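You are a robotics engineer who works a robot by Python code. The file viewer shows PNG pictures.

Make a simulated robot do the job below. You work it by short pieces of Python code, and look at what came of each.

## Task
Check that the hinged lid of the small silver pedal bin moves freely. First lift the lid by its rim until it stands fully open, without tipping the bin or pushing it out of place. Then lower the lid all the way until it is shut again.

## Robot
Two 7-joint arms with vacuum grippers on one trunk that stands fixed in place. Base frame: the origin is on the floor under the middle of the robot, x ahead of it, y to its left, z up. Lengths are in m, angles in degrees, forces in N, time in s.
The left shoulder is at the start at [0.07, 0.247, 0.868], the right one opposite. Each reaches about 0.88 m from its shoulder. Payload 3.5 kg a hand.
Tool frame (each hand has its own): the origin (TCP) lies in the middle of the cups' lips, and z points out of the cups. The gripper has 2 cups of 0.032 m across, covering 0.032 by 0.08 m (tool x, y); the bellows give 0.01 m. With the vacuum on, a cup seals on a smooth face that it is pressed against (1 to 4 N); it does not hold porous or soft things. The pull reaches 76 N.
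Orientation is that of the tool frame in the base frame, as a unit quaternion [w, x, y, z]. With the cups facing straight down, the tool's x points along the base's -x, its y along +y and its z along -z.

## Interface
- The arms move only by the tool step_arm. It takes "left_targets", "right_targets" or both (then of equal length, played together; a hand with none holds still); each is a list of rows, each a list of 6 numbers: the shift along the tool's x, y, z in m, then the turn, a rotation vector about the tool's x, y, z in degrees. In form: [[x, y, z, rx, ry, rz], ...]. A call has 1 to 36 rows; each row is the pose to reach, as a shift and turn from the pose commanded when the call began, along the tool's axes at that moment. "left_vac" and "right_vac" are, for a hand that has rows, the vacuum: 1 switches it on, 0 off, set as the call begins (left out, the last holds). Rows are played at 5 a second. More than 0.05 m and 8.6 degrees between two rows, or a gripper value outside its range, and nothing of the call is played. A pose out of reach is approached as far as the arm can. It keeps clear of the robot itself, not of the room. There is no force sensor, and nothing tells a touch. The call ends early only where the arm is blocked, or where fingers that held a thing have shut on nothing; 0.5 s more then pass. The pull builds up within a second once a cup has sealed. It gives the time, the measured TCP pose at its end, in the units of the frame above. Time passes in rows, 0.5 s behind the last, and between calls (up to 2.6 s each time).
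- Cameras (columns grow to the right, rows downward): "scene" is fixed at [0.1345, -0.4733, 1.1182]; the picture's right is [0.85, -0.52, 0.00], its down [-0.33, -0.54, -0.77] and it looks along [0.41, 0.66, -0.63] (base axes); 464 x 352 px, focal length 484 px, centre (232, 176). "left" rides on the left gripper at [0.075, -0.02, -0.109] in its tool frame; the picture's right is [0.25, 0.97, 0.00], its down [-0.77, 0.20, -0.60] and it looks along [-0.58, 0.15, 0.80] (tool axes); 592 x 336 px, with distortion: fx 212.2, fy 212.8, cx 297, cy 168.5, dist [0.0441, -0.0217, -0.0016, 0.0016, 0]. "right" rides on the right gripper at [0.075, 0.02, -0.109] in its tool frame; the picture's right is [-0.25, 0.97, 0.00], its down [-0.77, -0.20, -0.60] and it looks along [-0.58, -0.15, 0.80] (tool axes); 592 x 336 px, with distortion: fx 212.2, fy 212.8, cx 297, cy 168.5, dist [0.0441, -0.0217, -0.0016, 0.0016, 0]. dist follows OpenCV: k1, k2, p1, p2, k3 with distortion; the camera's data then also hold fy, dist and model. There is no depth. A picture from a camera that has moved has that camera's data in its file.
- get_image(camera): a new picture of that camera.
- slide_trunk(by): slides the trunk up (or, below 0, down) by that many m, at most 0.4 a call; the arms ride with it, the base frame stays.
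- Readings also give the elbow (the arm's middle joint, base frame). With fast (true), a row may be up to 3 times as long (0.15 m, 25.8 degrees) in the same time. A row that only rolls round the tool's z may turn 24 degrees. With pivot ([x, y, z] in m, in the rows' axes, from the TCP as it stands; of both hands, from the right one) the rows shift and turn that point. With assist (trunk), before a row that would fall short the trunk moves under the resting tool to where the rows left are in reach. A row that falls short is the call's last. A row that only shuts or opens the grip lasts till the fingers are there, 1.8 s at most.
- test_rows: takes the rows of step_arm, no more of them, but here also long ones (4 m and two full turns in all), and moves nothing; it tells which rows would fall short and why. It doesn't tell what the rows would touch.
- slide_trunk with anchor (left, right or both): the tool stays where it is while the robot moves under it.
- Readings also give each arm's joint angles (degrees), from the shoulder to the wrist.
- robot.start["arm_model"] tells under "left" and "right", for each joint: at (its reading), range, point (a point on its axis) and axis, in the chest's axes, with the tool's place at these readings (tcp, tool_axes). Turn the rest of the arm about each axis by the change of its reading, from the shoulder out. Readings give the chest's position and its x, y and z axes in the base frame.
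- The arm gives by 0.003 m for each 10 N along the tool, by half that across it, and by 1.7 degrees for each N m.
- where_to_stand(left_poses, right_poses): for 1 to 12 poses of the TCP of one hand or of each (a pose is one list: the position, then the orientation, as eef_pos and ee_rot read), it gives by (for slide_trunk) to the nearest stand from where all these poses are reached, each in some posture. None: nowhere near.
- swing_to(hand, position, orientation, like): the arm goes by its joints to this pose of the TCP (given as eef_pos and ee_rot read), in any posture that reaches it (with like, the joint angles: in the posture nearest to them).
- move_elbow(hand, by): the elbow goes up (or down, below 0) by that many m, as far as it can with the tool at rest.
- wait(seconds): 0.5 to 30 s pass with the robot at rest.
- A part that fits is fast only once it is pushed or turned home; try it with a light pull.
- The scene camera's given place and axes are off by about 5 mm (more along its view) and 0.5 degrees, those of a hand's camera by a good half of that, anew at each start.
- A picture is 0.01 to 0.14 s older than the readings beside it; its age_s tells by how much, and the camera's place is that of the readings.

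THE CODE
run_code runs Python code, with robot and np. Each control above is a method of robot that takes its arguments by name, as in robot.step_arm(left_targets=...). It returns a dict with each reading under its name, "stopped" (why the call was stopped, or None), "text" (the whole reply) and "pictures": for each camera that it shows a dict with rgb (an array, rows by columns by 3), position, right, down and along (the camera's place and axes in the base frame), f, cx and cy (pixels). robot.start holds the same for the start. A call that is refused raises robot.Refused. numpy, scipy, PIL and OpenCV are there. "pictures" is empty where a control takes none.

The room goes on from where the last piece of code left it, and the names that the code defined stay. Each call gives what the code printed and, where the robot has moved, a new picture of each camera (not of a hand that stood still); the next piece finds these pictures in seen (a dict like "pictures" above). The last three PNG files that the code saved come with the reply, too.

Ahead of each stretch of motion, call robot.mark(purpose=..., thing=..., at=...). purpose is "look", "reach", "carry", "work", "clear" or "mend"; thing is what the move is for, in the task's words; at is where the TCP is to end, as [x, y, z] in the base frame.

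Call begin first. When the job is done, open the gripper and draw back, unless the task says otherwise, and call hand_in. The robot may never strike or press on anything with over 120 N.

Request:
begin()

```text
The code runs in /workdir/runs/start0.
clock: 0.0
left_eef_pos: [0.5038, 0.2584, 0.7468]
left_ee_rot: [0.0, 0.0, 1.0, 0.001]
left_joint angles: [152.5, 2.1, 0.3, 111.7, 2.7, -40.7, -2.5]
left_elbow: [0.2636, 0.2605, 1.1687]
right_eef_pos: [0.4244, -0.1744, 0.8251]
right_ee_rot: [0.0, 0.001, 1.0, 0.0]
right_joint angles: [169.0, 3.1, 17.0, 121.8, 9.3, -48.1, 9.3]
right_elbow: [0.1694, -0.2586, 1.2121]
trunk travel left (down, up): [-0.364, 0.476]
chest position: [0.0, 0.0012, 0.8676]
chest axes: [[1.0, 0.0, -0.0001], [0.0, 1.0, 0.0], [0.0001, 0.0, 1.0]]
at 0 s; pictures: scene, right, left
```

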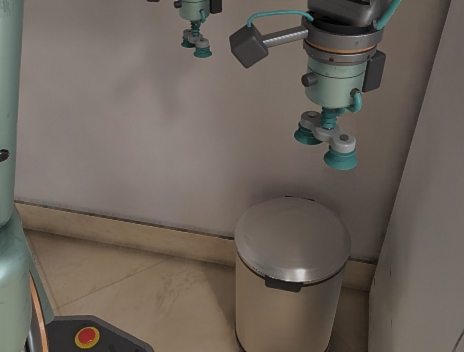

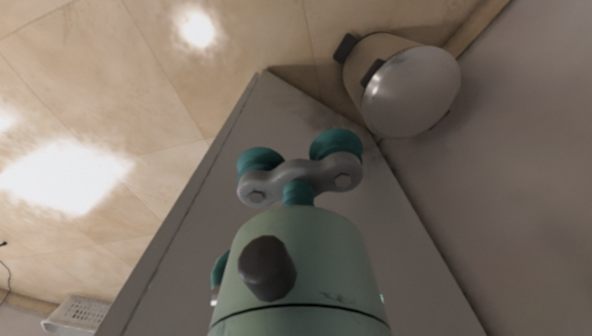

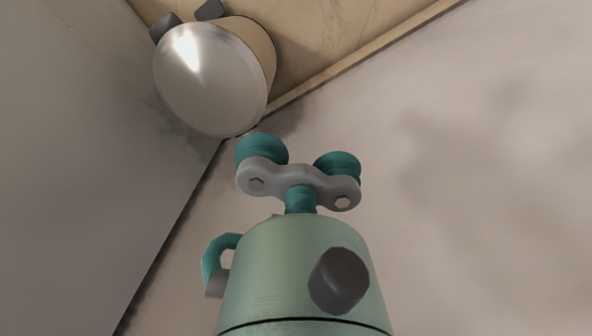

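```python
import cv2, json
from PIL import Image
S=robot.start
print({k:v for k,v in S.items() if k not in('pictures',)})
for k,p in S['pictures'].items():
    print(k,{a:b for a,b in p.items() if a!='rgb'})
def crop(p,box,s,name):
    im=Image.fromarray(p['rgb']).crop(box)
    im=im.resize((im.width*s,im.height*s),Image.BICUBIC); im.save(name)
P=S['pictures']
crop(P['scene'],(210,180,380,352),6,'a.png')
crop(P['right'],(320,10,490,160),6,'b.png')
crop(P['left'],(130,0,300,150),6,'c.png')
```

```text
{'stopped': None, 'text': 'clock: 0.0\nleft_eef_pos: [0.5038, 0.2584, 0.7468]\nleft_ee_rot: [0.0, 0.0, 1.0, 0.001]\nleft_joint angles: [152.5, 2.1, 0.3, 111.7, 2.7, -40.7, -2.5]\nleft_elbow: [0.2636, 0.2605, 1.1687]\nright_eef_pos: [0.4244, -0.1744, 0.8251]\nright_ee_rot: [0.0, 0.001, 1.0, 0.0]\nright_joint angles: [169.0, 3.1, 17.0, 121.8, 9.3, -48.1, 9.3]\nright_elbow: [0.1694, -0.2586, 1.2121]\ntrunk travel left (down, up): [-0.364, 0.476]\nchest position: [0.0, 0.0012, 0.8676]\nchest axes: [[1.0, 0.0, -0.0001], [0.0, 1.0, 0.0], [0.0001, 0.0, 1.0]]', 'clock': 0.0, 'left_eef_pos': [0.5038, 0.2584, 0.7468], 'left_ee_rot': [0.0, 0.0, 1.0, 0.001], 'left_joint angles': [152.5, 2.1, 0.3, 111.7, 2.7, -40.7, -2.5], 'left_elbow': [0.2636, 0.2605, 1.1687], 'right_eef_pos': [0.4244, -0.1744, 0.8251], 'right_ee_rot': [0.0, 0.001, 1.0, 0.0], 'right_joint angles': [169.0, 3.1, 17.0, 121.8, 9.3, -48.1, 9.3], 'right_elbow': [0.1694, -0.2586, 1.2121], 'trunk travel left (down, up)': [-0.364, 0.476], 'chest position': [0.0, 0.0012, 0.8676], 'chest axes': [[1.0, 0.0, -0.0001], [0.0, 1.0, 0.0], [0.0001, 0.0, 1.0]], 'arm_model': {'left': {'at': [152.46, 2.15, 0.25, 111.68, 2.66, -40.74, -2.51], 'range': [[-66.0, 170.0], [-23.0, 147.0], [-147.0, 147.0], [2.0, 144.0], [-84.0, 84.0], [-115.0, 115.0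], [-172.0, 172.0]], 'point': [[0.0699, 0.1742, 0.0001], [0.0699, 0.2467, 0.0001], [0.1194, 0.2507, 0.0951], [0.2625, 0.2599, 0.3023], [0.4533, 0.2564, 0.1288], [0.504, 0.2586, 0.07], [0.504, 0.2586, 0.015]], 'axis': [[0.0, -1.0, 0.0], [-0.8868, 0.0, 0.4622], [-0.4619, -0.0374, -0.8861], [-0.0134, 0.9993, -0.0352], [0.7568, 0.0332, 0.6528], [0.0438, -0.999, 0.0], [-0.0002, 0.0, 1.0]], 'slides': [False, False, False, False, False, False, False], 'tcp': [0.504, 0.2586, -0.12], 'tool_axes': [[-1.0, 0.0, -0.0002], [0.0, 1.0, 0.0], [0.0002, 0.0, -1.0]]}, 'right': {'at': [168.96, 3.13, 17.04, 121.81, 9.26, -48.12, 9.28], 'range': [[-66.0, 170.0], [-23.0, 147.0], [-147.0, 147.0], [2.0, 144.0], [-84.0, 84.0], [-115.0, 115.0], [-172.0, 172.0]], 'point': [[0.0699, -0.1742, 0.0001], [0.0699, -0.2467, 0.0001], [0.0904, -0.2526, 0.1051], [0.1674, -0.2571, 0.345], [0.3669, -0.1827, 0.1995], [0.424, -0.1734, 0.1476], [0.4241, -0.1734, 0.0926]], 'axis': [[0.0, -1.0, 0.0], [0.9815, 0.0, -0.1913], [0.1911, -0.0546, 0.9801], [-0.2777, 0.9547, 0.1073], [-0.6586, -0.1079, -0.7447], [0.1616, -0.9869, 0.0001], [0.0002, 0.0, -1.0]], 'slides': [False, False, False, False, False, False, False], 'tcp': [0.4241, -0.1734, -0.0424], 'tool_axes': [[-1.0, -0.0002, -0.0002], [-0.0002, 1.0, 0.0], [0.0002, 0.0, -1.0]]}}}
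scene {'position': array([ 0.1345, -0.4733,  1.1182]), 'right': array([ 0.8519, -0.5236,  0.    ]), 'down': array([-0.3314, -0.5391, -0.7743]), 'along': array([ 0.4054,  0.6596, -0.6328]), 'f': 483.6, 'cx': 232.0, 'cy': 176.0, 'age_s': 0.032}
right {'position': array([ 0.3481, -0.1537,  0.9351]), 'right': array([ 2.520e-01,  9.678e-01, -8.000e-04]), 'down': array([ 0.7712, -0.2003,  0.6043]), 'along': array([ 0.5847, -0.1528, -0.7967]), 'f': 212.2, 'cx': 297.0, 'cy': 168.5, 'fy': 212.8, 'dist': array([ 0.0441, -0.0217, -0.0016,  0.0016,  0.    ]), 'model': 'radial', 'age_s': 0.021}
left {'position': array([0.4289, 0.2386, 0.8568]), 'right': array([-2.519e-01,  9.678e-01, -1.000e-04]), 'down': array([0.7709, 0.2007, 0.6044]), 'along': array([ 0.585 ,  0.1522, -0.7966]), 'f': 212.2, 'cx': 297.0, 'cy': 168.5, 'fy': 212.8, 'dist': array([ 0.0441, -0.0217, -0.0016,  0.0016,  0.    ]), 'model': 'radial', 'age_s': 0.032}
at 0 s; pictures: a.png, b.png, c.png
```

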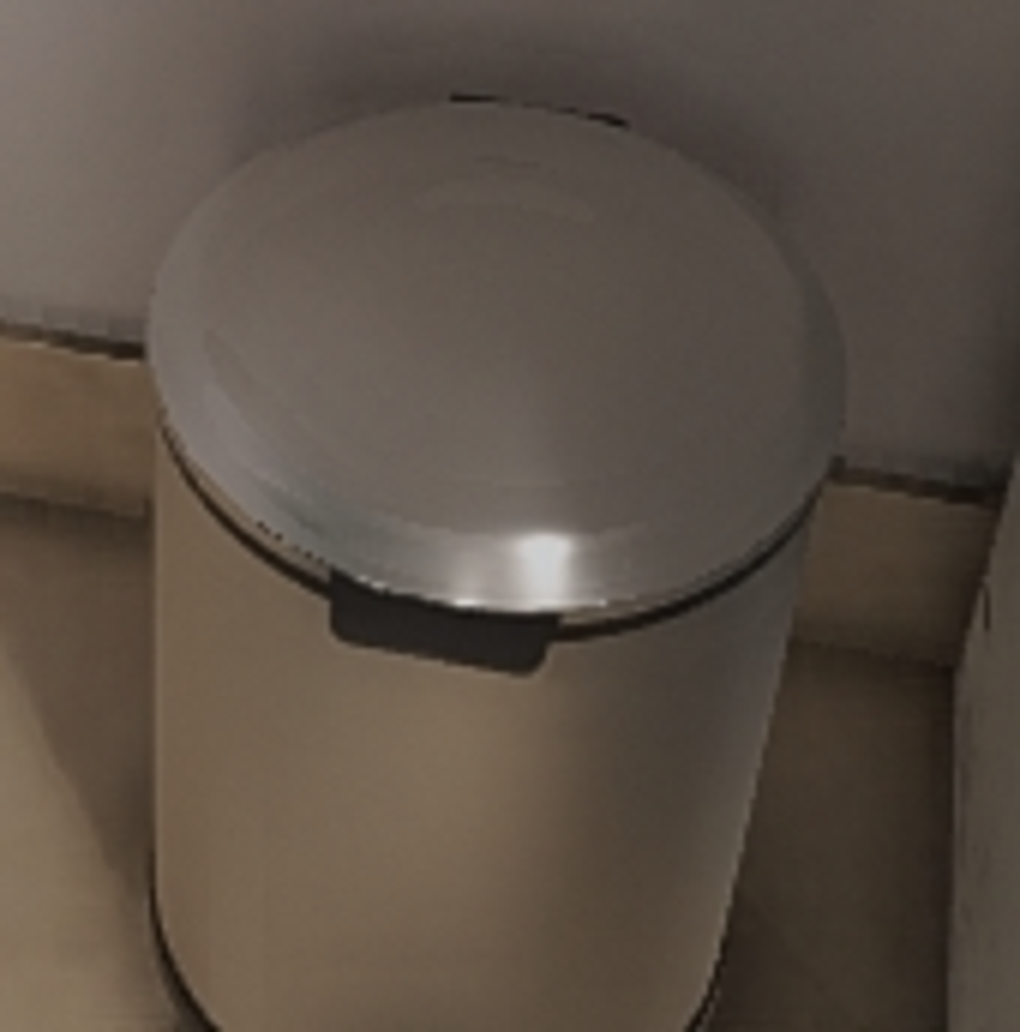

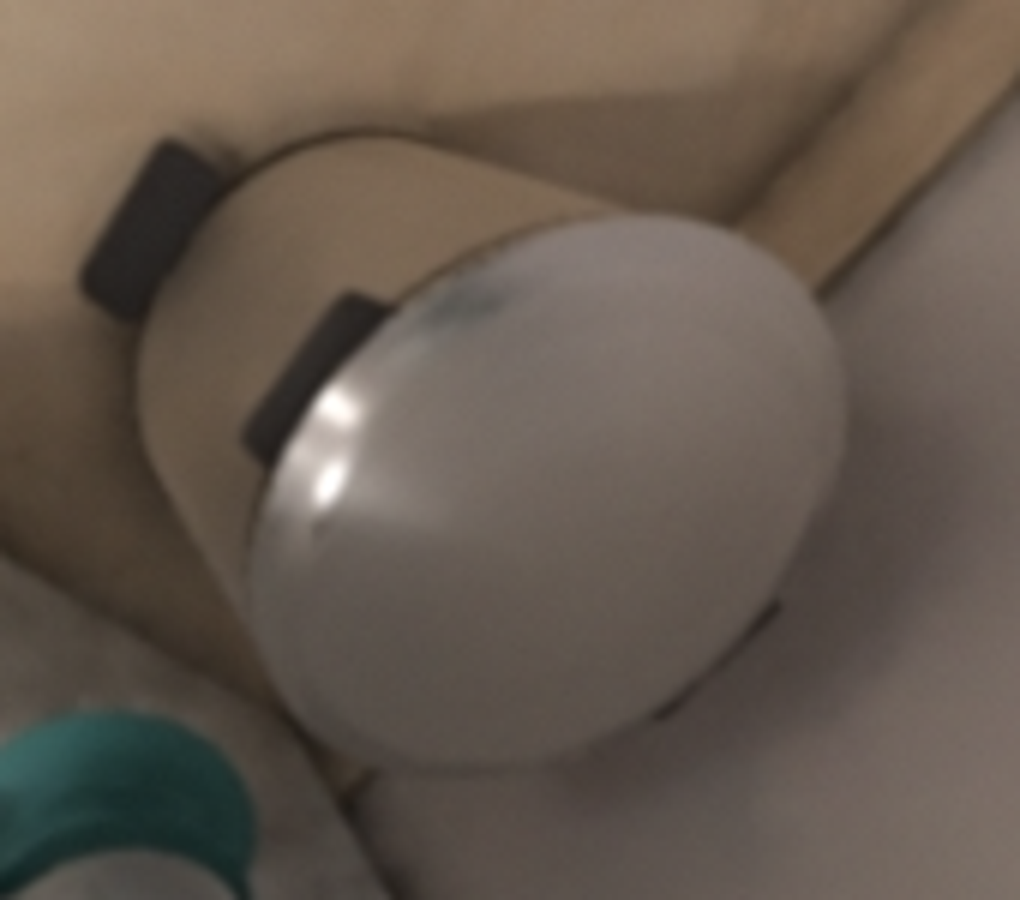

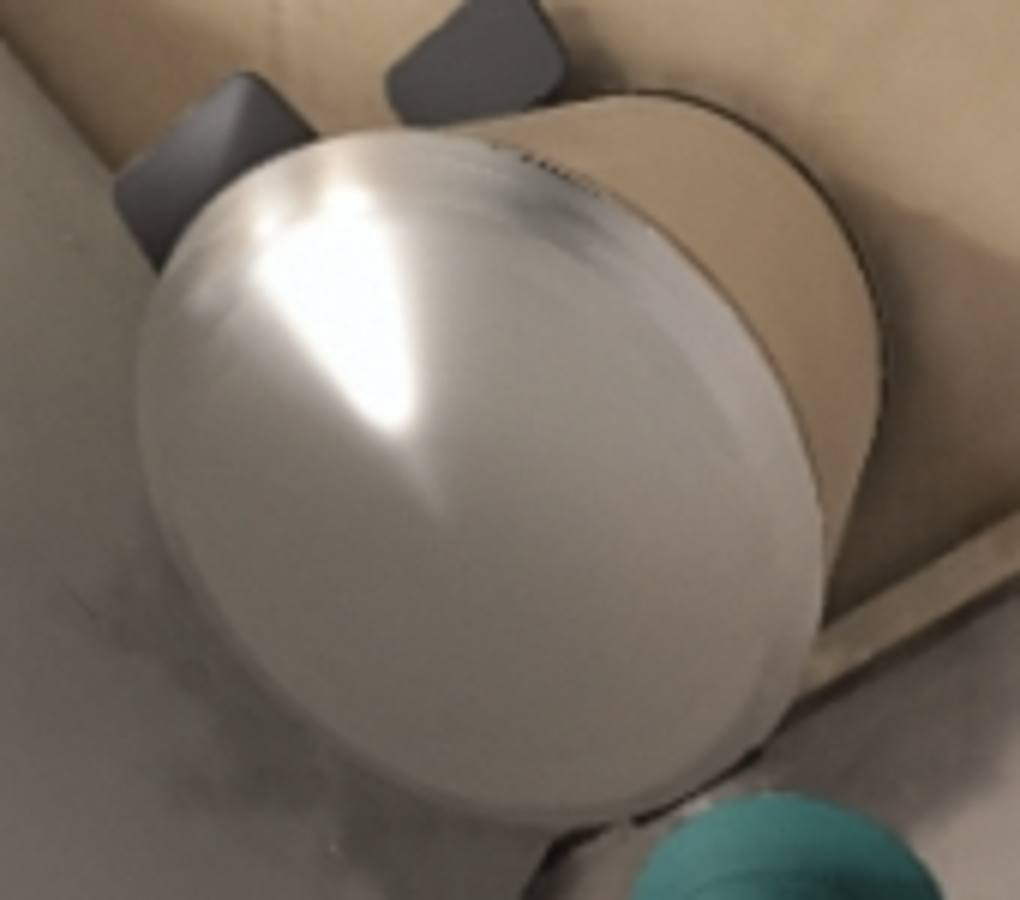

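```python
from scipy.optimize import least_squares
from scipy.spatial.transform import Rotation as R
np.set_printoptions(precision=4,suppress=True)
def KD(p):
    K=np.array([[p['f'],0,p['cx']],[0,p.get('fy',p['f']),p['cy']],[0,0,1.]])
    return K,np.array(p.get('dist',np.zeros(5)),float)
def ray(p,uv):
    K,D=KD(p)
    n=cv2.undistortPointsIter(np.array([[uv]],float),K,D,None,None,(3,100,1e-9))[0,0]
    d=n[0]*p['right']+n[1]*p['down']+p['along']
    return np.array(p['position']),d/np.linalg.norm(d)
def proj(p,X):
    X=np.atleast_2d(X)-p['position']
    c=np.stack([X@p['right'],X@p['down'],X@p['along']],1)
    K,D=KD(p)
    return cv2.projectPoints(c,np.zeros(3),np.zeros(3),K,D)[0][:,0]
def tri(obs):
    A=np.zeros((3,3));b=np.zeros(3)
    for p,uv in obs:
        o,d=ray(p,uv);M=np.eye(3)-np.outer(d,d);A+=M;b+=M@o
    X=np.linalg.solve(A,b)
    return X,[np.round(proj(p,X)[0]-uv,1) for p,uv in obs]
def onz(p,uv,z):
    o,d=ray(p,uv);return o+d*(z-o[2])/d[2]
sc=lambda x,y:(P['scene'],np.array([210+x/6-.5,180+y/6-.5]))
rc=lambda x,y:(P['right'],np.array([320+x/6-.5,10+y/6-.5]))
lc=lambda x,y:(P['left'],np.array([130+x/6-.5,y/6-.5]))
print('tabL',tri([sc(330,636),rc(350,286),lc(245,65)]))
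print('tabR',tri([sc(540,680),rc(236,438),lc(106,188)]))
print('hingeL',tri([sc(452,97),rc(780,603),lc(762,752)]))
print('hingeR',tri([sc(627,122),rc(657,720)]))
print('pedal',tri([rc(76,280),lc(380,80)]))
for k in P:
    Image.fromarray(P[k]['rgb']).resize((P[k]['rgb'].shape[1]*3,P[k]['rgb'].shape[0]*3),Image.BICUBIC).save(k+'.png')
```

```text
tabL (array([0.5006, 0.0084, 0.3482]), [array([-2.2, -0.4]), array([-1.3,  1.6]), array([0.2, 0.4])])
tabR (array([ 0.5486, -0.0406,  0.3463]), [array([-2.7, -0.2]), array([-1.2,  1.3]), array([0.2, 1. ])])
hingeL (array([0.6902, 0.1985, 0.3511]), [array([-1.8,  0.3]), array([-0.9,  1.6]), array([0., 0.])])
hingeR (array([0.7447, 0.155 , 0.3442]), [array([-1.9,  0.7]), array([-0.5,  1.5])])
pedal (array([ 0.5307, -0.0658,  0.0384]), [array([0. , 0.5]), array([ 0.1, -0.6])])
at 0 s; pictures: scene.png, right.png, left.png
```

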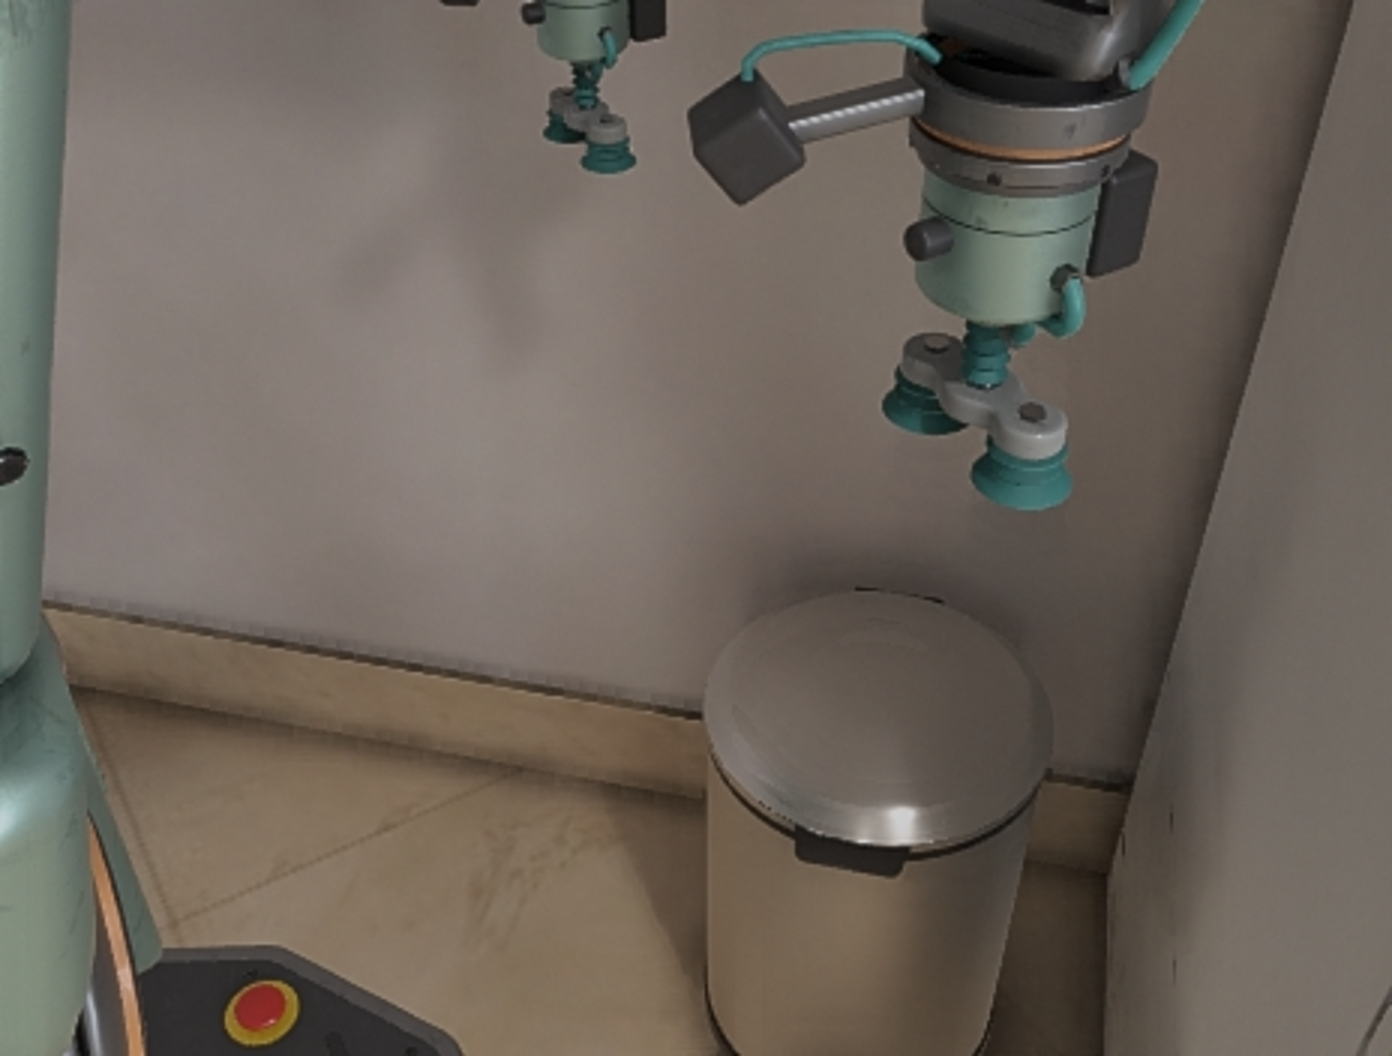

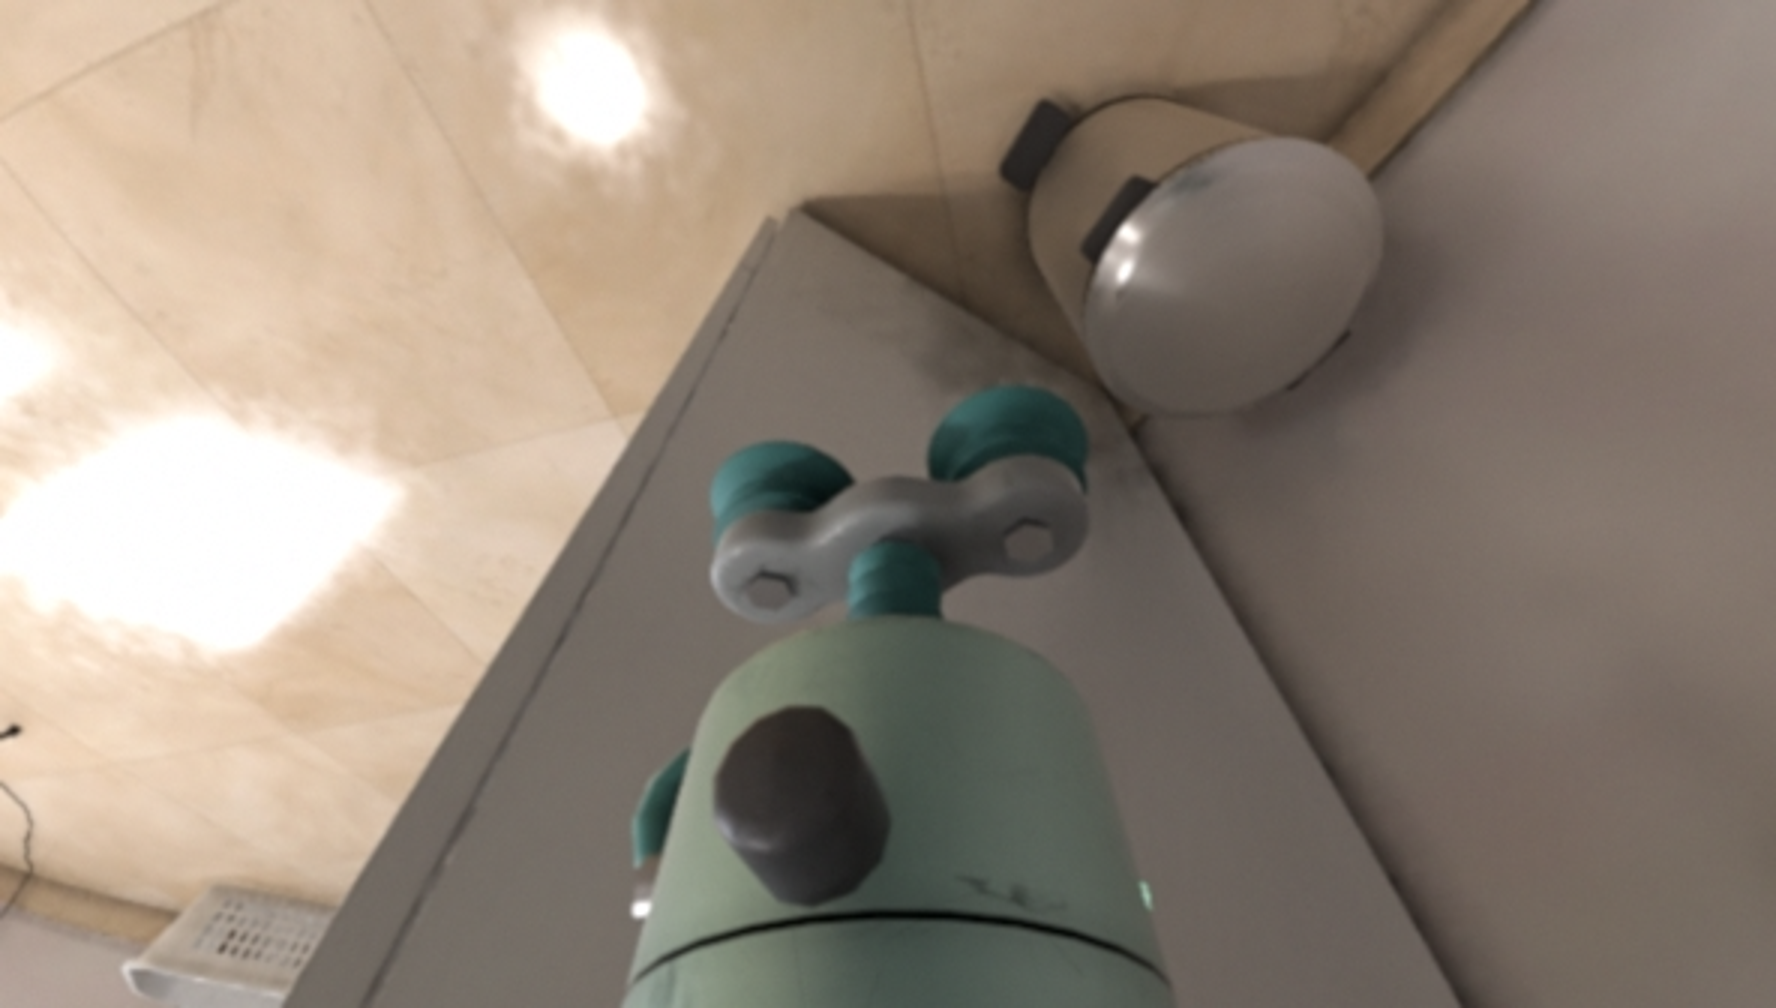

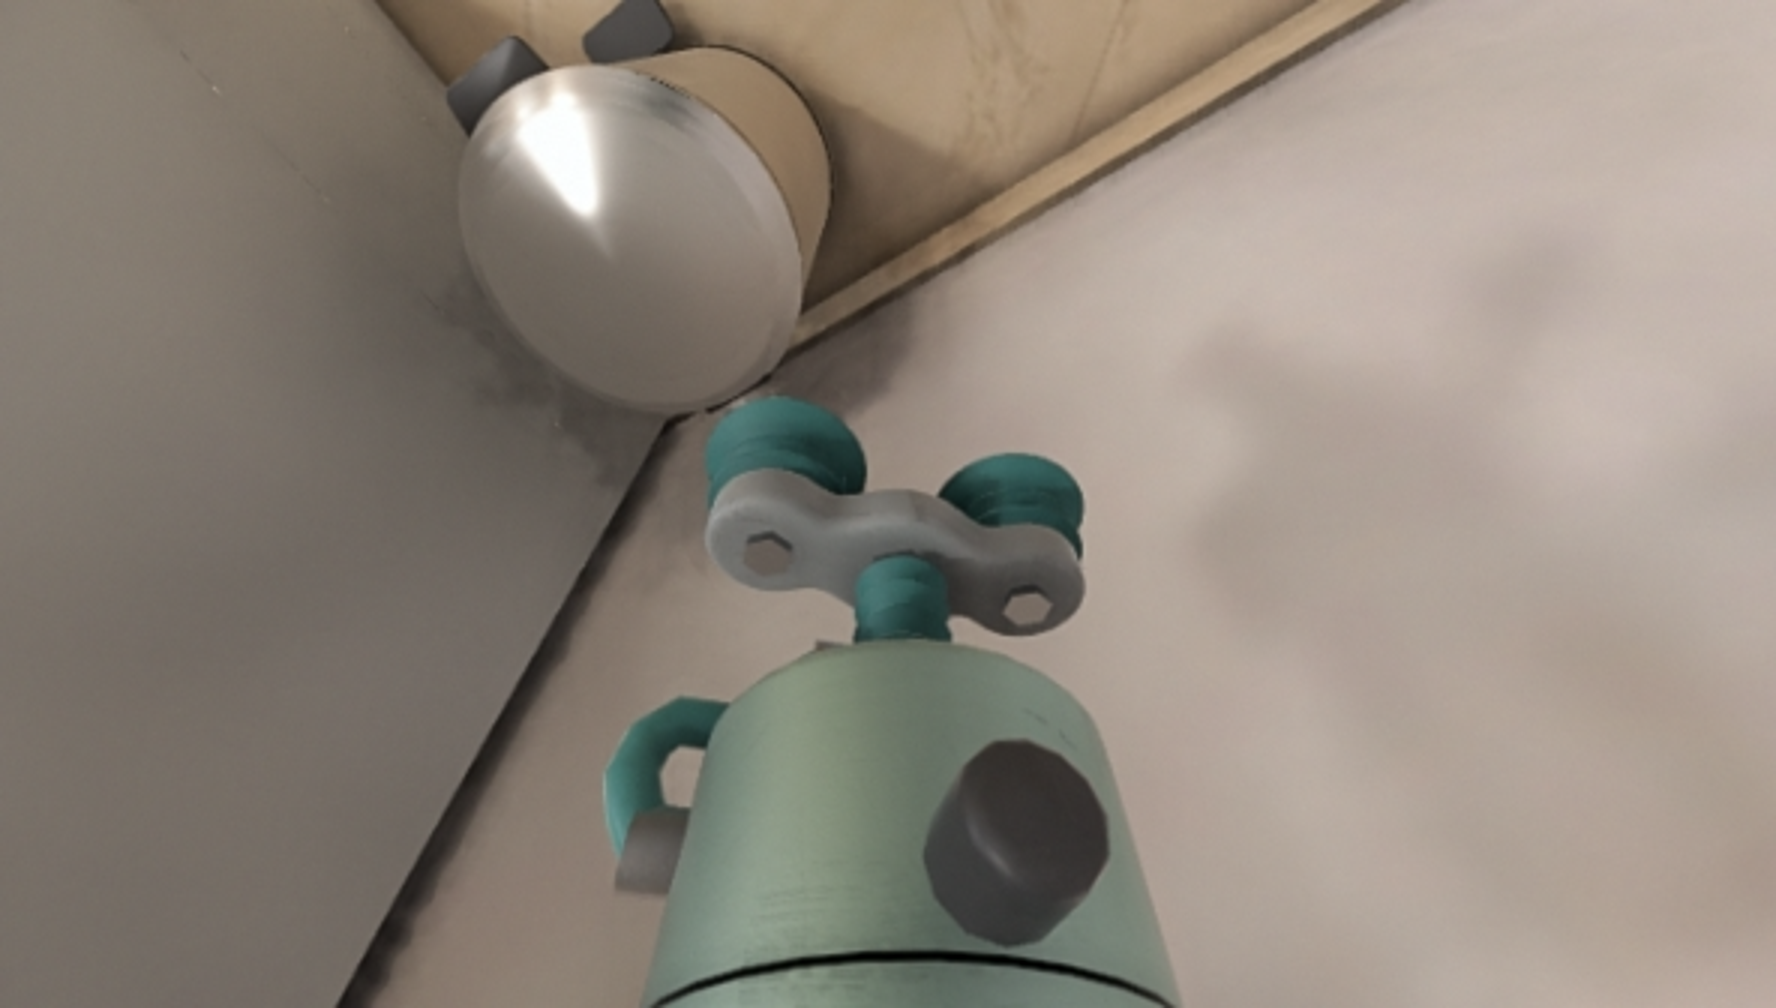

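```python
f3=lambda k,x,y:(P[k],np.array([x/3-.5,y/3-.5]))
print('wall foot scene',[onz(*f3('scene',x,y),0) for x,y in[(75,688),(700,797),(1105,872)]])
print('wall foot left',[onz(*f3('left',x,y),0) for x,y in[(805,315),(1318,0)]])
print('wall foot right',[onz(*f3('right',x,y),0) for x,y in[(1330,143),(1460,0)]])
for z in(.06,.08,.1):
  print('skirt top',z,[onz(*f3('scene',x,y),z) for x,y in[(50,600),(700,708),(1130,785)]],[onz(*f3('left',x,y),z) for x,y in[(790,358),(1410,0)]])
print('cab foot right',[onz(*f3('right',x,y),0) for x,y in[(800,207),(1100,385)]])
print('cab foot left',[onz(*f3('left',x,y),0) for x,y in[(375,0),(447,85)]])
print('cab foot scene',[onz(*f3('scene',x,y),0) for x,y in[(1106,875),(1104,1050)]])
# outlines
out={'scene':[sc(*q)[1] for q in[(147,340),(165,255),(230,175),(330,122),(420,101),(540,102),(680,147),(780,230),(835,320),(846,390)]],
'right':[rc(*q)[1] for q in[(650,212),(740,232),(820,305),(848,400),(825,510),(740,640),(600,742),(480,770),(370,757),(290,700),(250,590)]],
'left':[lc(*q)[1] for q in[(400,128),(320,138),(230,183),(160,275),(137,400),(165,540),(240,670),(350,770),(480,820),(600,822),(720,770),(800,690),(824,560)]]}
def res(x):
    r=[]
    for k in out:
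        for uv in out[k]:
            X=onz(P[k],uv,x[2]); r.append(np.hypot(*(X[:2]-x[:2]))-x[3])
    return np.array(r)
s=least_squares(res,[.63,.09,.35,.12]);print(s.x,s.fun)
```

```text
wall foot scene [array([0.1402, 0.8132, 0.    ]), array([0.633 , 0.3331, 0.    ]), array([0.9111, 0.0549, 0.    ])]
wall foot left [array([0.7699, 0.2032, 0.    ]), array([0.3112, 0.663 , 0.    ])]
wall foot right [array([0.6166, 0.3468, 0.    ]), array([0.5016, 0.4687, 0.    ])]
skirt top 0.06 [array([0.1488, 0.8953, 0.06  ]), array([0.6666, 0.3877, 0.06  ]), array([0.9613, 0.0888, 0.06  ])] [array([0.8084, 0.1962, 0.06  ]), array([0.2971, 0.7192, 0.06  ])]
skirt top 0.08 [array([0.1486, 0.8694, 0.08  ]), array([0.6565, 0.3714, 0.08  ]), array([0.9457, 0.0782, 0.08  ])] [array([0.7988, 0.1973, 0.08  ]), array([0.3004, 0.7071, 0.08  ])]
skirt top 0.1 [array([0.1483, 0.8436, 0.1   ]), array([0.6465, 0.3551, 0.1   ]), array([0.9301, 0.0676, 0.1   ])] [array([0.7893, 0.1983, 0.1   ]), array([0.3037, 0.6951, 0.1   ])]
cab foot right [array([ 0.5129, -0.3266,  0.    ]), array([0.8816, 0.0495, 0.    ])]
cab foot left [array([ 0.5562, -0.2867,  0.    ]), array([ 0.6168, -0.2245,  0.    ])]
cab foot scene [array([0.9095, 0.0519, 0.    ]), array([ 0.7794, -0.081 ,  0.    ])]
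[0.6254 0.0866 0.3541 0.125 ] [-0.0041 -0.0048 -0.0044 -0.0028  0.0002  0.0039  0.0057  0.0035  0.0048
  0.0055  0.005   0.0045  0.0031  0.0025 -0.0002 -0.0035 -0.0053 -0.009
 -0.0079 -0.005  -0.0004  0.0004  0.     -0.0004 -0.001  -0.0014 -0.0002
  0.0027  0.0053  0.0026 -0.0006 -0.0026  0.0025  0.0015]
at 0 s; pictures: none, as the robot has not moved
```

```python
A=np.array([1,1,0])/2**.5;B=np.array([1,-1,0])/2**.5;Z=np.array([0,0,1.])
W=lambda a,b,z:a*A+b*B+z*Z
abz=lambda X:np.array([X@A,X@B,X@Z])
def q2R(q):return R.from_quat([q[1],q[2],q[3],q[0]])
def R2q(r):q=r.as_quat();return [q[3],q[0],q[1],q[2]]
u_=lambda t:A*np.cos(np.radians(t))-Z*np.sin(np.radians(t))
n_=lambda t:A*np.sin(np.radians(t))+Z*np.cos(np.radians(t))
def ori(phi,g):
    y=n_(phi);z=np.cos(np.radians(g))*u_(phi)+np.sin(np.radians(g))*B
    return R.from_matrix(np.stack([np.cross(y,z),y,z],1))
def rows(cur,poses):
    p0,r0=cur
    return [list(map(float,np.r_[r0.inv().apply(p-p0),(r0.inv()*r).as_rotvec(degrees=True)])) for p,r in poses]
curL=(np.array(S['left_eef_pos']),q2R(S['left_ee_rot']))
H=W(.627,.381,.347);rr=.257
for g in(0,15,25):
  for p0,p1 in((10,80),(20,80)):
    ps=[(H-u_(0)*rr-u_(p0)*.06,ori(p0,g))]+[(H-u_(t)*rr,ori(p0+(p1-p0)*t/95,g)) for t in np.linspace(0,95,12)]
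    w=robot.where_to_stand(left_poses=[list(map(float,np.r_[p,R2q(r)])) for p,r in ps[:2]+ps[3:]])
    t=robot.test_rows(left_targets=rows(curL,ps))
    print(g,p0,p1,w['text'],'|',t['text'],'\n')
```

```text
0 10 80 by: None | left hand would fall short: row 1, 2, 3, 4, 5, 6 (row 1: joint 2, 5 at its end (1 is at the shoulder); short by 0.208 m and 38.0 degrees; another posture of the arm reaches the last pose; with assist the robot looks for a place from which the rows are in reach) 

0 20 80 by: None | left hand would fall short: row 1, 2, 3, 4, 5, 6 (row 1: joint 2, 5 at its end (1 is at the shoulder); short by 0.176 m and 29.0 degrees; another posture of the arm reaches the last pose; with assist the robot looks for a place from which the rows are in reach) 

15 10 80 by: None | left hand would fall short: row 1, 2, 3, 4, 5 (row 1: joint 2, 5 at its end (1 is at the shoulder); short by 0.197 m and 38.0 degrees; another posture of the arm reaches the last pose; with assist the robot looks for a place from which the rows are in reach) 

15 20 80 by: None | left hand would fall short: row 1, 2, 3, 4, 5 (row 1: joint 2, 5 at its end (1 is at the shoulder); short by 0.163 m and 30.0 degrees; another posture of the arm reaches the last pose; with assist the robot looks for a place from which the rows are in reach) 

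25 10 80 by: -0.1 | left hand would fall short: row 1, 2, 3, 4, 5 (row 1: joint 2, 5 at its end (1 is at the shoulder); short by 0.193 m and 40.0 degrees; another posture of the arm reaches the last pose; with assist the robot looks for a place from which the rows are in reach) 

25 20 80 by: -0.1 | left hand would fall short: row 1, 2, 3, 4 (row 1: joint 2, 5 at its end (1 is at the shoulder); short by 0.155 m and 29.0 degrees; another posture of the arm reaches the last pose; with assist the robot looks for a place from which the rows are in reach)
at 0 s; pictures: scene
```

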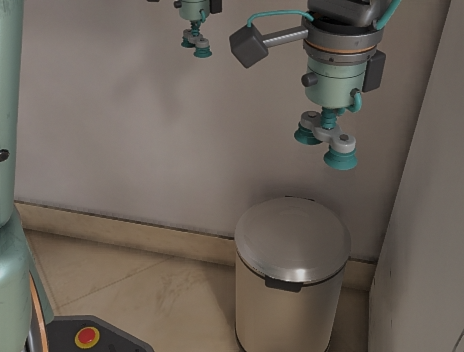

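```python
AM=S['arm_model']
def rod(ax,t):
    K=np.array([[0,-ax[2],ax[1]],[ax[2],0,-ax[0]],[-ax[1],ax[0],0]]);return np.eye(3)+np.sin(t)*K+(1-np.cos(t))*K@K
MM={h:dict(at=np.array(m['at']),pt=np.array(m['point']),ax=np.array(m['axis'])/np.linalg.norm(m['axis'],axis=1)[:,None],rg=np.array(m['range']),tcp=np.array(m['tcp']),T=np.array(m['tool_axes']).T) for h,m in AM.items()}
def fk(h,q,dz=0):
    m=MM[h];Rm=np.eye(3);t=np.array([0,0,.8676+dz]);pts=[]
    for i in range(7):
        pts.append(Rm@m['pt'][i]+t)
        Ri=rod(m['ax'][i],np.radians(q[i]-m['at'][i]))
        t=t+Rm@(m['pt'][i]-Ri@m['pt'][i]);Rm=Rm@Ri
    return Rm@m['tcp']+t,Rm@m['T'],np.array(pts)
def ik(h,p,r,dz,q0):
    m=MM[h];lo,hi=m['rg'].T;Rt=r.as_matrix()
    def f(q):
        x,T,_=fk(h,q,dz)
        mg=np.minimum(q-lo,hi-q)
        return np.r_[(x-p)*1000,cv2.Rodrigues(Rt.T@T)[0][:,0]*300,.02*np.maximum(0,25-mg),.0005*(q-q0)]
    s=least_squares(f,np.clip(q0,lo+.1,hi-.1),bounds=(lo,hi),max_nfev=80)
    return s.x,np.linalg.norm(s.fun[:6]),np.minimum(s.x-lo,hi-s.x).min()
import time;t0=time.time()
for dz in(0,-.1,-.2,-.3):
  for g in(25,35,45):
    for p0 in(15,25):
      o=[]
      for p,r in[(H-u_(0)*rr-ori(p0,g).apply([0,0,.04]),ori(p0,g)),(H-u_(0)*rr,ori(p0,g))]:
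        q,e,mg=ik('left',p,r,dz,np.array([90,-10,-30,50,0,-60,0.]));o.append((round(e,1),round(mg)))
      print('L',dz,g,p0,o,np.round(q))
print(time.time()-t0)
for dz in(0,-.1,-.2):
  for g in(0,15,30,45):
    for p1 in(55,65,75):
      q,e,mg=ik('right',H-u_(90)*rr,ori(p1,g),dz,np.array([100,-10,0,30,0,-40,0.]))
      print('R',dz,g,p1,round(e,1),round(mg),np.round(q))
```

```text
L 0 25 15 [(np.float64(0.0), 0), (np.float64(0.0), 0)] [ 50. -23.  46.  38.  62.  81. -68.]
L 0 25 25 [(np.float64(0.0), 0), (np.float64(0.0), 1)] [ 56. -22.  45.  47.  69.  71. -55.]
L 0 35 15 [(np.float64(0.0), 7), (np.float64(0.0), 5)] [ 55. -18.  41.  52.  54.  85. -70.]
L 0 35 25 [(np.float64(0.0), 8), (np.float64(0.0), 5)] [ 60. -18.  39.  59.  60.  75. -56.]
L 0 45 15 [(np.float64(0.0), 11), (np.float64(0.0), 4)] [ 59. -19.  28.  59.  50.  83. -62.]
L 0 45 25 [(np.float64(0.0), 4), (np.float64(0.0), 8)] [ 64. -15.  31.  69.  37.  80. -69.]
L -0.1 25 15 [(np.float64(0.0), 0), (np.float64(0.0), 1)] [ 49.  -7.  87.  65.  81. 114. -76.]
L -0.1 25 25 [(np.float64(61.8), 0), (np.float64(32.1), 0)] [ 73. -23.  42.  67.  84.  57. -35.]
L -0.1 35 15 [(np.float64(0.0), 0), (np.float64(0.0), 0)] [ 55.  -6.  74.  71.  84. 108. -66.]
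L -0.1 35 25 [(np.float64(47.6), 0), (np.float64(17.3), 0)] [ 75. -23.  37.  75.  84.  63. -27.]
L -0.1 45 15 [(np.float64(0.0), 11), (np.float64(0.0), 0)] [ 63.  -8.  57.  76.  84. 100. -52.]
L -0.1 45 25 [(np.float64(0.0), 16), (np.float64(0.0), 13)] [ 70.  -7.  52.  85.  71.  89. -54.]
L -0.2 25 15 [(np.float64(107.6), 0), (np.float64(82.7), 0)] [ 94. -23.  39.  87.  84.  46. -30.]
L -0.2 25 25 [(np.float64(71.1), 0), (np.float64(49.0), 0)] [ 97. -23.  42.  92.  84.  40. -24.]
L -0.2 35 15 [(np.float64(92.2), 0), (np.float64(65.8), 0)] [ 94. -23.  37.  90.  84.  55. -28.]
L -0.2 35 25 [(np.float64(59.7), 0), (np.float64(35.8), 0)] [ 97. -23.  40.  96.  84.  50. -20.]
L -0.2 45 15 [(np.float64(78.3), 0), (np.float64(50.6), 0)] [ 93. -23.  34.  94.  84.  65. -25.]
L -0.2 45 25 [(np.float64(51.0), 0), (np.float64(25.3), 0)] [ 96. -23.  36.  99.  84.  61. -16.]
L -0.3 25 15 [(np.float64(94.8), 0), (np.float64(75.4), 0)] [116. -23.  46. 104.  84.  32. -25.]
L -0.3 25 25 [(np.float64(56.2), 0), (np.float64(39.8), 0)] [116. -23.  49. 105.  84.  28. -21.]
L -0.3 35 15 [(np.float64(81.1), 0), (np.float64(60.5), 0)] [115. -23.  44. 107.  84.  42. -23.]
L -0.3 35 25 [(np.float64(45.9), 0), (np.float64(28.1), 0)] [115. -23.  47. 109.  84.  39. -17.]
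L -0.3 45 15 [(np.float64(70.0), 0), (np.float64(47.7), 0)] [114. -23.  41. 110.  84.  53. -20.]
L -0.3 45 25 [(np.float64(39.7), 0), (np.float64(19.8), 0)] [115. -23.  43. 113.  84.  50. -13.]
1.2542030811309814
R 0 0 55 0.0 1 [ 93. -22.  52.  32.  33. -20.  31.]
R 0 0 65 26.2 0 [ 97. -23.  45.  34.  34. -29.  37.]
R 0 0 75 56.5 0 [100. -23.  41.  36.  34. -37.  40.]
R 0 15 55 0.0 0 [ 80. -23. 105.  24.  49.  32. -13.]
R 0 15 65 19.2 0 [ 69. -23. 141.  31.  36.  65. -52.]
R 0 15 75 48.6 0 [ 68. -23. 146.  32.  39.  73. -55.]
R 0 30 55 0.4 0 [ 67. -23. 121.  36.  19.  66. -47.]
R 0 30 65 23.5 0 [ 66. -23. 127.  38.  21.  73. -55.]
R 0 30 75 48.2 0 [ 64. -23. 132.  40.  20.  81. -63.]
R 0 45 55 19.3 0 [ 66. -23. 107.  39.   8.  74. -45.]
R 0 45 65 36.1 0 [ 66. -23. 112.  40.   9.  79. -55.]
R 0 45 75 54.8 0 [ 65. -23. 116.  41.   9.  85. -64.]
R -0.1 0 55 0.0 2 [108. -21.  45.  41.  27. -29.  46.]
R -0.1 0 65 23.1 0 [108. -23.  42.  37.  31. -39.  45.]
R -0.1 0 75 53.8 0 [111. -23.  37.  39.  29. -47.  49.]
R -0.1 15 55 0.0 0 [ 88. -23. 119.  25.  58.  40. -16.]
R -0.1 15 65 35.8 0 [101. -23.  76.  32.  63.  -1.  17.]
R -0.1 15 75 67.3 0 [106. -23.  64.  37.  63. -15.  23.]
R -0.1 30 55 1.7 0 [ 73. -23. 132.  42.  29.  75. -45.]
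R -0.1 30 65 28.4 0 [ 71. -23. 137.  44.  28.  83. -55.]
R -0.1 30 75 55.3 0 [ 68. -23. 139.  47.  19.  91. -70.]
R -0.1 45 55 14.7 0 [ 72. -23. 117.  45.  12.  83. -50.]
R -0.1 45 65 33.8 0 [ 71. -23. 121.  46.  11.  88. -61.]
R -0.1 45 75 53.7 0 [ 70. -23. 123.  46.   8.  93. -72.]
R -0.2 0 55 0.0 1 [117. -22.  43.  37.  27. -41.  50.]
R -0.2 0 65 27.4 0 [119. -23.  35.  38.  21. -50.  56.]
R -0.2 0 75 57.2 0 [120. -23.  29.  38.  13. -60.  63.]
R -0.2 15 55 13.5 0 [114. -23.  64.  37.  55. -15.  31.]
R -0.2 15 65 43.9 0 [118. -23.  56.  40.  55. -25.  34.]
R -0.2 15 75 75.3 0 [121. -23.  51.  43.  54. -34.  34.]
R -0.2 30 55 18.2 0 [ 82. -23. 141.  43.  45.  79. -37.]
R -0.2 30 65 48.0 0 [ 75. -23. 145.  51.  26.  91. -63.]
R -0.2 30 75 73.1 0 [ 72. -23. 141.  55.   3. 100. -89.]
R -0.2 45 55 22.7 0 [ 78. -23. 126.  49.  13.  89. -57.]
R -0.2 45 65 43.2 0 [ 77. -23. 128.  50.   9.  95. -70.]
R -0.2 45 75 63.4 0 [ 76. -23. 128.  51.   3. 100. -82.]
at 0 s; pictures: none, as the robot has not moved
```

```python
from scipy.spatial.transform import Slerp
def bez(c,e,ctrl,n,ease=True):
    sl=Slerp([0,1],R.concatenate([c[1],e[1]]));o=[]
    if ctrl is None: ctrl=(c[0]+e[0])/2
    for i in range(1,n+1):
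        s=i/n
        if ease:s=.5*s+.5*(3*s*s-2*s**3)
        o.append(((1-s)**2*c[0]+2*s*(1-s)*ctrl+s*s*e[0],sl(min(s,1))))
    return o
for g in(30,35,40,45):
  for p0 in(5,10,15,20):
    pre=(H-u_(0)*rr-A*.045-B*.015,ori(p0,g))
    ps=bez(curL,pre,W(.31,.30,.50),18)+[(H-u_(t)*rr,ori(p0+(88-p0)*t/100,g-(g-20)*t/100)) for t in np.linspace(0,100,16)]
    t=robot.test_rows(left_targets=rows(curL,ps))
    print(g,p0,t['text'])
```

```text
30 5 left hand would fall short: row 10, 11, 12, 13, 14, 15, 16, 17, 18, 19, 20, 21, 22, 23 (row 10: joint 2, 5 at its end (1 is at the shoulder); short by 0.023 m and 5.0 degrees; another posture of the arm reaches the last pose; with assist the robot looks for a place from which the rows are in reach)
30 10 left hand would fall short: row 10, 11, 12, 13, 14, 15, 16, 17, 18, 19, 20, 21, 22, 23 (row 10: joint 2, 5 at its end (1 is at the shoulder); short by 0.012 m and 3.0 degrees; another posture of the arm reaches the last pose; with assist the robot looks for a place from which the rows are in reach)
30 15 left hand would fall short: row 11, 12, 13, 14, 15, 16, 17, 18, 19, 20, 21, 22 (row 11: joint 2, 5 at its end (1 is at the shoulder); short by 0.03 m and 7.0 degrees; another posture of the arm reaches the last pose; with assist the robot looks for a place from which the rows are in reach)
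30 20 left hand would fall short: row 11, 12, 13, 14, 15, 16, 17, 18, 19, 20, 21 (row 11: joint 2, 5 at its end (1 is at the shoulder); short by 0.015 m and 3.0 degrees; another posture of the arm reaches the last pose; with assist the robot looks for a place from which the rows are in reach)
35 5 left hand would fall short: row 10, 11, 12, 13, 14, 15, 16, 17, 18, 19, 20, 21, 22, 23 (row 10: joint 2, 5 at its end (1 is at the shoulder); short by 0.023 m and 5.0 degrees; another posture of the arm reaches the last pose; with assist the robot looks for a place from which the rows are in reach)
35 10 left hand would fall short: row 10, 11, 12, 13, 14, 15, 16, 17, 18, 19, 20, 21, 22, 23 (row 10: joint 2, 5 at its end (1 is at the shoulder); short by 0.011 m and 3.0 degrees; another posture of the arm reaches the last pose; with assist the robot looks for a place from which the rows are in reach)
35 15 left hand would fall short: row 11, 12, 13, 14, 15, 16, 17, 18, 19, 20, 21, 22 (row 11: joint 2, 5 at its end (1 is at the shoulder); short by 0.029 m and 7.0 degrees; another posture of the arm reaches the last pose; with assist the robot looks for a place from which the rows are in reach)
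35 20 left hand would fall short: row 11, 12, 13, 14, 15, 16, 17, 18, 19, 20, 21 (row 11: joint 2, 5 at its end (1 is at the shoulder); short by 0.011 m and 3.0 degrees; another posture of the arm reaches the last pose; with assist the robot looks for a place from which the rows are in reach)
40 5 left hand would fall short: row 10, 11, 12, 13, 14, 15, 16, 17, 18, 19, 20, 21, 22, 23 (row 10: joint 2, 5 at its end (1 is at the shoulder); short by 0.022 m and 5.0 degrees; another posture of the arm reaches the last pose; with assist the robot looks for a place from which the rows are in reach)
40 10 left hand would fall short: row 10, 11, 12, 13, 14, 15, 16, 17, 18, 19, 20, 21, 22 (row 10: joint 2, 5 at its end (1 is at the shoulder); short by 0.01 m and 2.0 degrees; another posture of the arm reaches the last pose; with assist the robot looks for a place from which the rows are in reach)
40 15 left hand would fall short: row 11, 12, 13, 14, 15, 16, 17, 18, 19, 20, 21, 22 (row 11: joint 2, 5 at its end (1 is at the shoulder); short by 0.027 m and 6.0 degrees; another posture of the arm reaches the last pose; with assist the robot looks for a place from which the rows are in reach)
40 20 left hand would fall short: row 11, 12, 13, 14, 15, 16, 17, 18, 19, 20 (row 11: joint 2, 5 at its end (1 is at the shoulder); short by 0.011 m and 3.0 degrees; another posture of the arm reaches the last pose; with assist the robot looks for a place from which the rows are in reach)
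45 5 left hand would fall short: row 10, 11, 12, 13, 14, 15, 16, 17, 18, 19, 20, 21, 22, 23 (row 10: joint 2, 5 at its end (1 is at the shoulder); short by 0.021 m and 5.0 degrees; another posture of the arm reaches the last pose; with assist the robot looks for a place from which the rows are in reach)
45 10 left hand would fall short: row 10, 11, 12, 13, 14, 15, 16, 17, 18, 19, 20, 21, 22 (row 10: joint 2, 5 at its end (1 is at the shoulder); short by 0.009 m and 2.0 degrees; another posture of the arm reaches the last pose; with assist the robot looks for a place from which the rows are in reach)
45 15 left hand would fall short: row 11, 12, 13, 14, 15, 16, 17, 18, 19, 20, 21 (row 11: joint 2, 5 at its end (1 is at the shoulder); short by 0.026 m and 6.0 degrees; another posture of the arm reaches the last pose; with assist the robot looks for a place from which the rows are in reach)
45 20 left hand would fall short: row 11, 12, 13, 14, 15, 16, 17, 18, 19, 20 (row 11: joint 2, 5 at its end (1 is at the shoulder); short by 0.009 m and 2.0 degrees; another posture of the arm reaches the last pose; with assist the robot looks for a place from which the rows are in reach)
at 0 s; pictures: scene
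```

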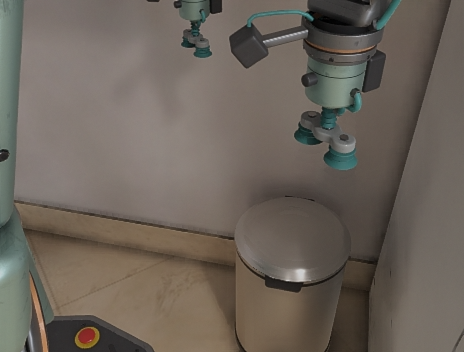

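```python
qL=np.array(S['left_joint angles'])
def lidR(t): # frame of tool with g=0,alpha=0
    return ori(t,0)
def ori2(t,g,al,ro=0):
    # yaw about lid normal, then pitch about tool x (al>0: comes from above the lid), roll
    return ori(t,g)*R.from_euler('x',al,degrees=True)*R.from_euler('z',ro,degrees=True)
print(ori2(0,0,20).apply([0,0,1]))
for dz in(0,-.1):
 for g0,a0,g1,a1 in[(35,10,60,-15),(45,10,60,-15),(45,10,45,-15),(50,10,50,-15),(45,10,70,-15),(55,10,55,-10),(45,0,60,-10)]:
    f=lambda t:(H-u_(t)*rr,ori2(t,g0+(g1-g0)*t/100,a0+(a1-a0)*t/100))
    pre=(f(0)[0]-A*.04-B*.02,f(0)[1])
    q,e,mg=ik('left',*pre,dz,np.array([58,-12,40,60,50,85,-65.]))
    ap=[]
    for s in np.linspace(0,1,19)[1:]:
        x,T,_=fk('left',qL+(q-qL)*s,0);ap.append((x,R.from_matrix(T)))
    o=[np.round(q)];m=[round(mg)]
    for t in np.linspace(0,100,11):
        q,e,mg=ik('left',*f(t),dz,q);m.append(round(mg) if e<1 else -1)
    ps=ap+[(f(t)[0]-Z*dz,f(t)[1]) for t in list(np.linspace(0,100,11))+[85,70,55,40,25,10,0]]
    t=robot.test_rows(left_targets=rows(curL,ps))
    print(dz,g0,a0,g1,a1,o,np.round(q),m,t['text'])
```

```text
[ 0.6645  0.6645 -0.342 ]
0 35 10 60 -15 [array([ 50., -15.,  47.,  57.,  47.,  97., -89.])] [ 98.  36.  46.  81.  -5.   4. -70.] [8, 8, 16, 23, 28, 34, 36, 36, 40, 45, 53, 59] left hand would fall short: row 36 (row 36: the arm would meet the robot's body; short by 0.004 m and 1.0 degrees; another posture of the arm reaches the last pose; with assist the robot looks for a place from which the rows are in reach)
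0 45 10 60 -15 [array([ 56., -16.,  36.,  64.,  45.,  94., -84.])] [105.  28.  27.  80. -17.   6. -58.] [7, 11, 15, 20, 25, 29, 34, 36, 40, 45, 50, 51] every row is in reach
0 45 10 45 -15 [array([ 56., -16.,  36.,  64.,  45.,  94., -84.])] [ 94.  35.  65.  75.  25.  -2. -79.] [7, 11, 16, 22, 30, 39, 37, 38, 41, 47, 56, 58] every row is in reach
0 50 10 50 -15 [array([ 59., -16.,  29.,  69.,  33.,  93., -91.])] [108.  25.  27.  78.  -7.  -1. -56.] [7, 8, 12, 17, 22, 27, 32, 36, 40, 45, 46, 48] every row is in reach
0 45 10 70 -15 [array([ 56., -16.,  36.,  64.,  45.,  94., -84.])] [104.  21.  11.  79. -38.  18. -49.] [7, 11, 15, 18, 21, 23, 26, 31, 35, 38, 41, 44] every row is in reach
0 55 10 55 -10 [array([ 62., -17.,  22.,  72.,  23.,  91., -95.])] [108.  18.  10.  75. -28.  -1. -45.] [6, 6, 10, 13, 16, 19, 23, 28, 32, 36, 39, 41] every row is in reach
0 45 0 60 -10 [array([ 52., -18.,  29.,  56.,  33.,  99., -91.])] [105.  26.  22.  76. -24.   0. -54.] [5, 6, 12, 17, 22, 26, 30, 35, 40, 44, 47, 49] every row is in reach
-0.1 35 10 60 -15 [array([ 52.,  -3.,  73.,  79.,  64., 115., -93.])] [ 75.  44. 110.  84.  39.  11. -94.] [0, 12, 14, 19, 27, 29, 29, 31, 35, 37, 37, 37] every row is in reach
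-0.1 45 10 60 -15 [array([ 64.,  -4.,  54.,  89.,  45., 106., -99.])] [105.  42.  58.  86.  12.   2. -71.] [9, 17, 20, 25, 32, 28, 27, 29, 33, 39, 48, 58] every row is in reach
-0.1 45 10 45 -15 [array([ 64.,  -4.,  54.,  89.,  45., 106., -99.])] [ 83.  37. 109.  74.  58.   9. -95.] [9, 17, 19, 23, 29, 30, 23, 18, 21, 24, 25, 26] every row is in reach
-0.1 50 10 50 -15 [array([ 68.,  -5.,  48.,  91.,  45., 103., -95.])] [104.  39.  65.  82.  27.  -3. -74.] [12, 16, 22, 27, 32, 29, 28, 30, 35, 42, 51, 57] every row is in reach
-0.1 45 10 70 -15 [array([ 64.,  -4.,  54.,  89.,  45., 106., -99.])] [111.  37.  36.  88. -14.   9. -62.] [9, 17, 20, 26, 30, 27, 27, 29, 33, 39, 46, 56] every row is in reach
-0.1 55 10 55 -10 [array([ 69.,  -7.,  45.,  91.,  55., 101., -83.])] [118.  28.  27.  82.  -9.  -9. -53.] [14, 13, 17, 22, 23, 27, 27, 29, 34, 41, 47, 51] every row is in reach
-0.1 45 0 60 -10 [array([  66.,   -9.,   40.,   85.,   25.,  111., -107.])] [100.  43.  65.  83.  14.  -4. -76.] [4, 11, 13, 19, 27, 28, 27, 29, 33, 40, 49, 61] every row is in reach
at 0 s; pictures: scene
```

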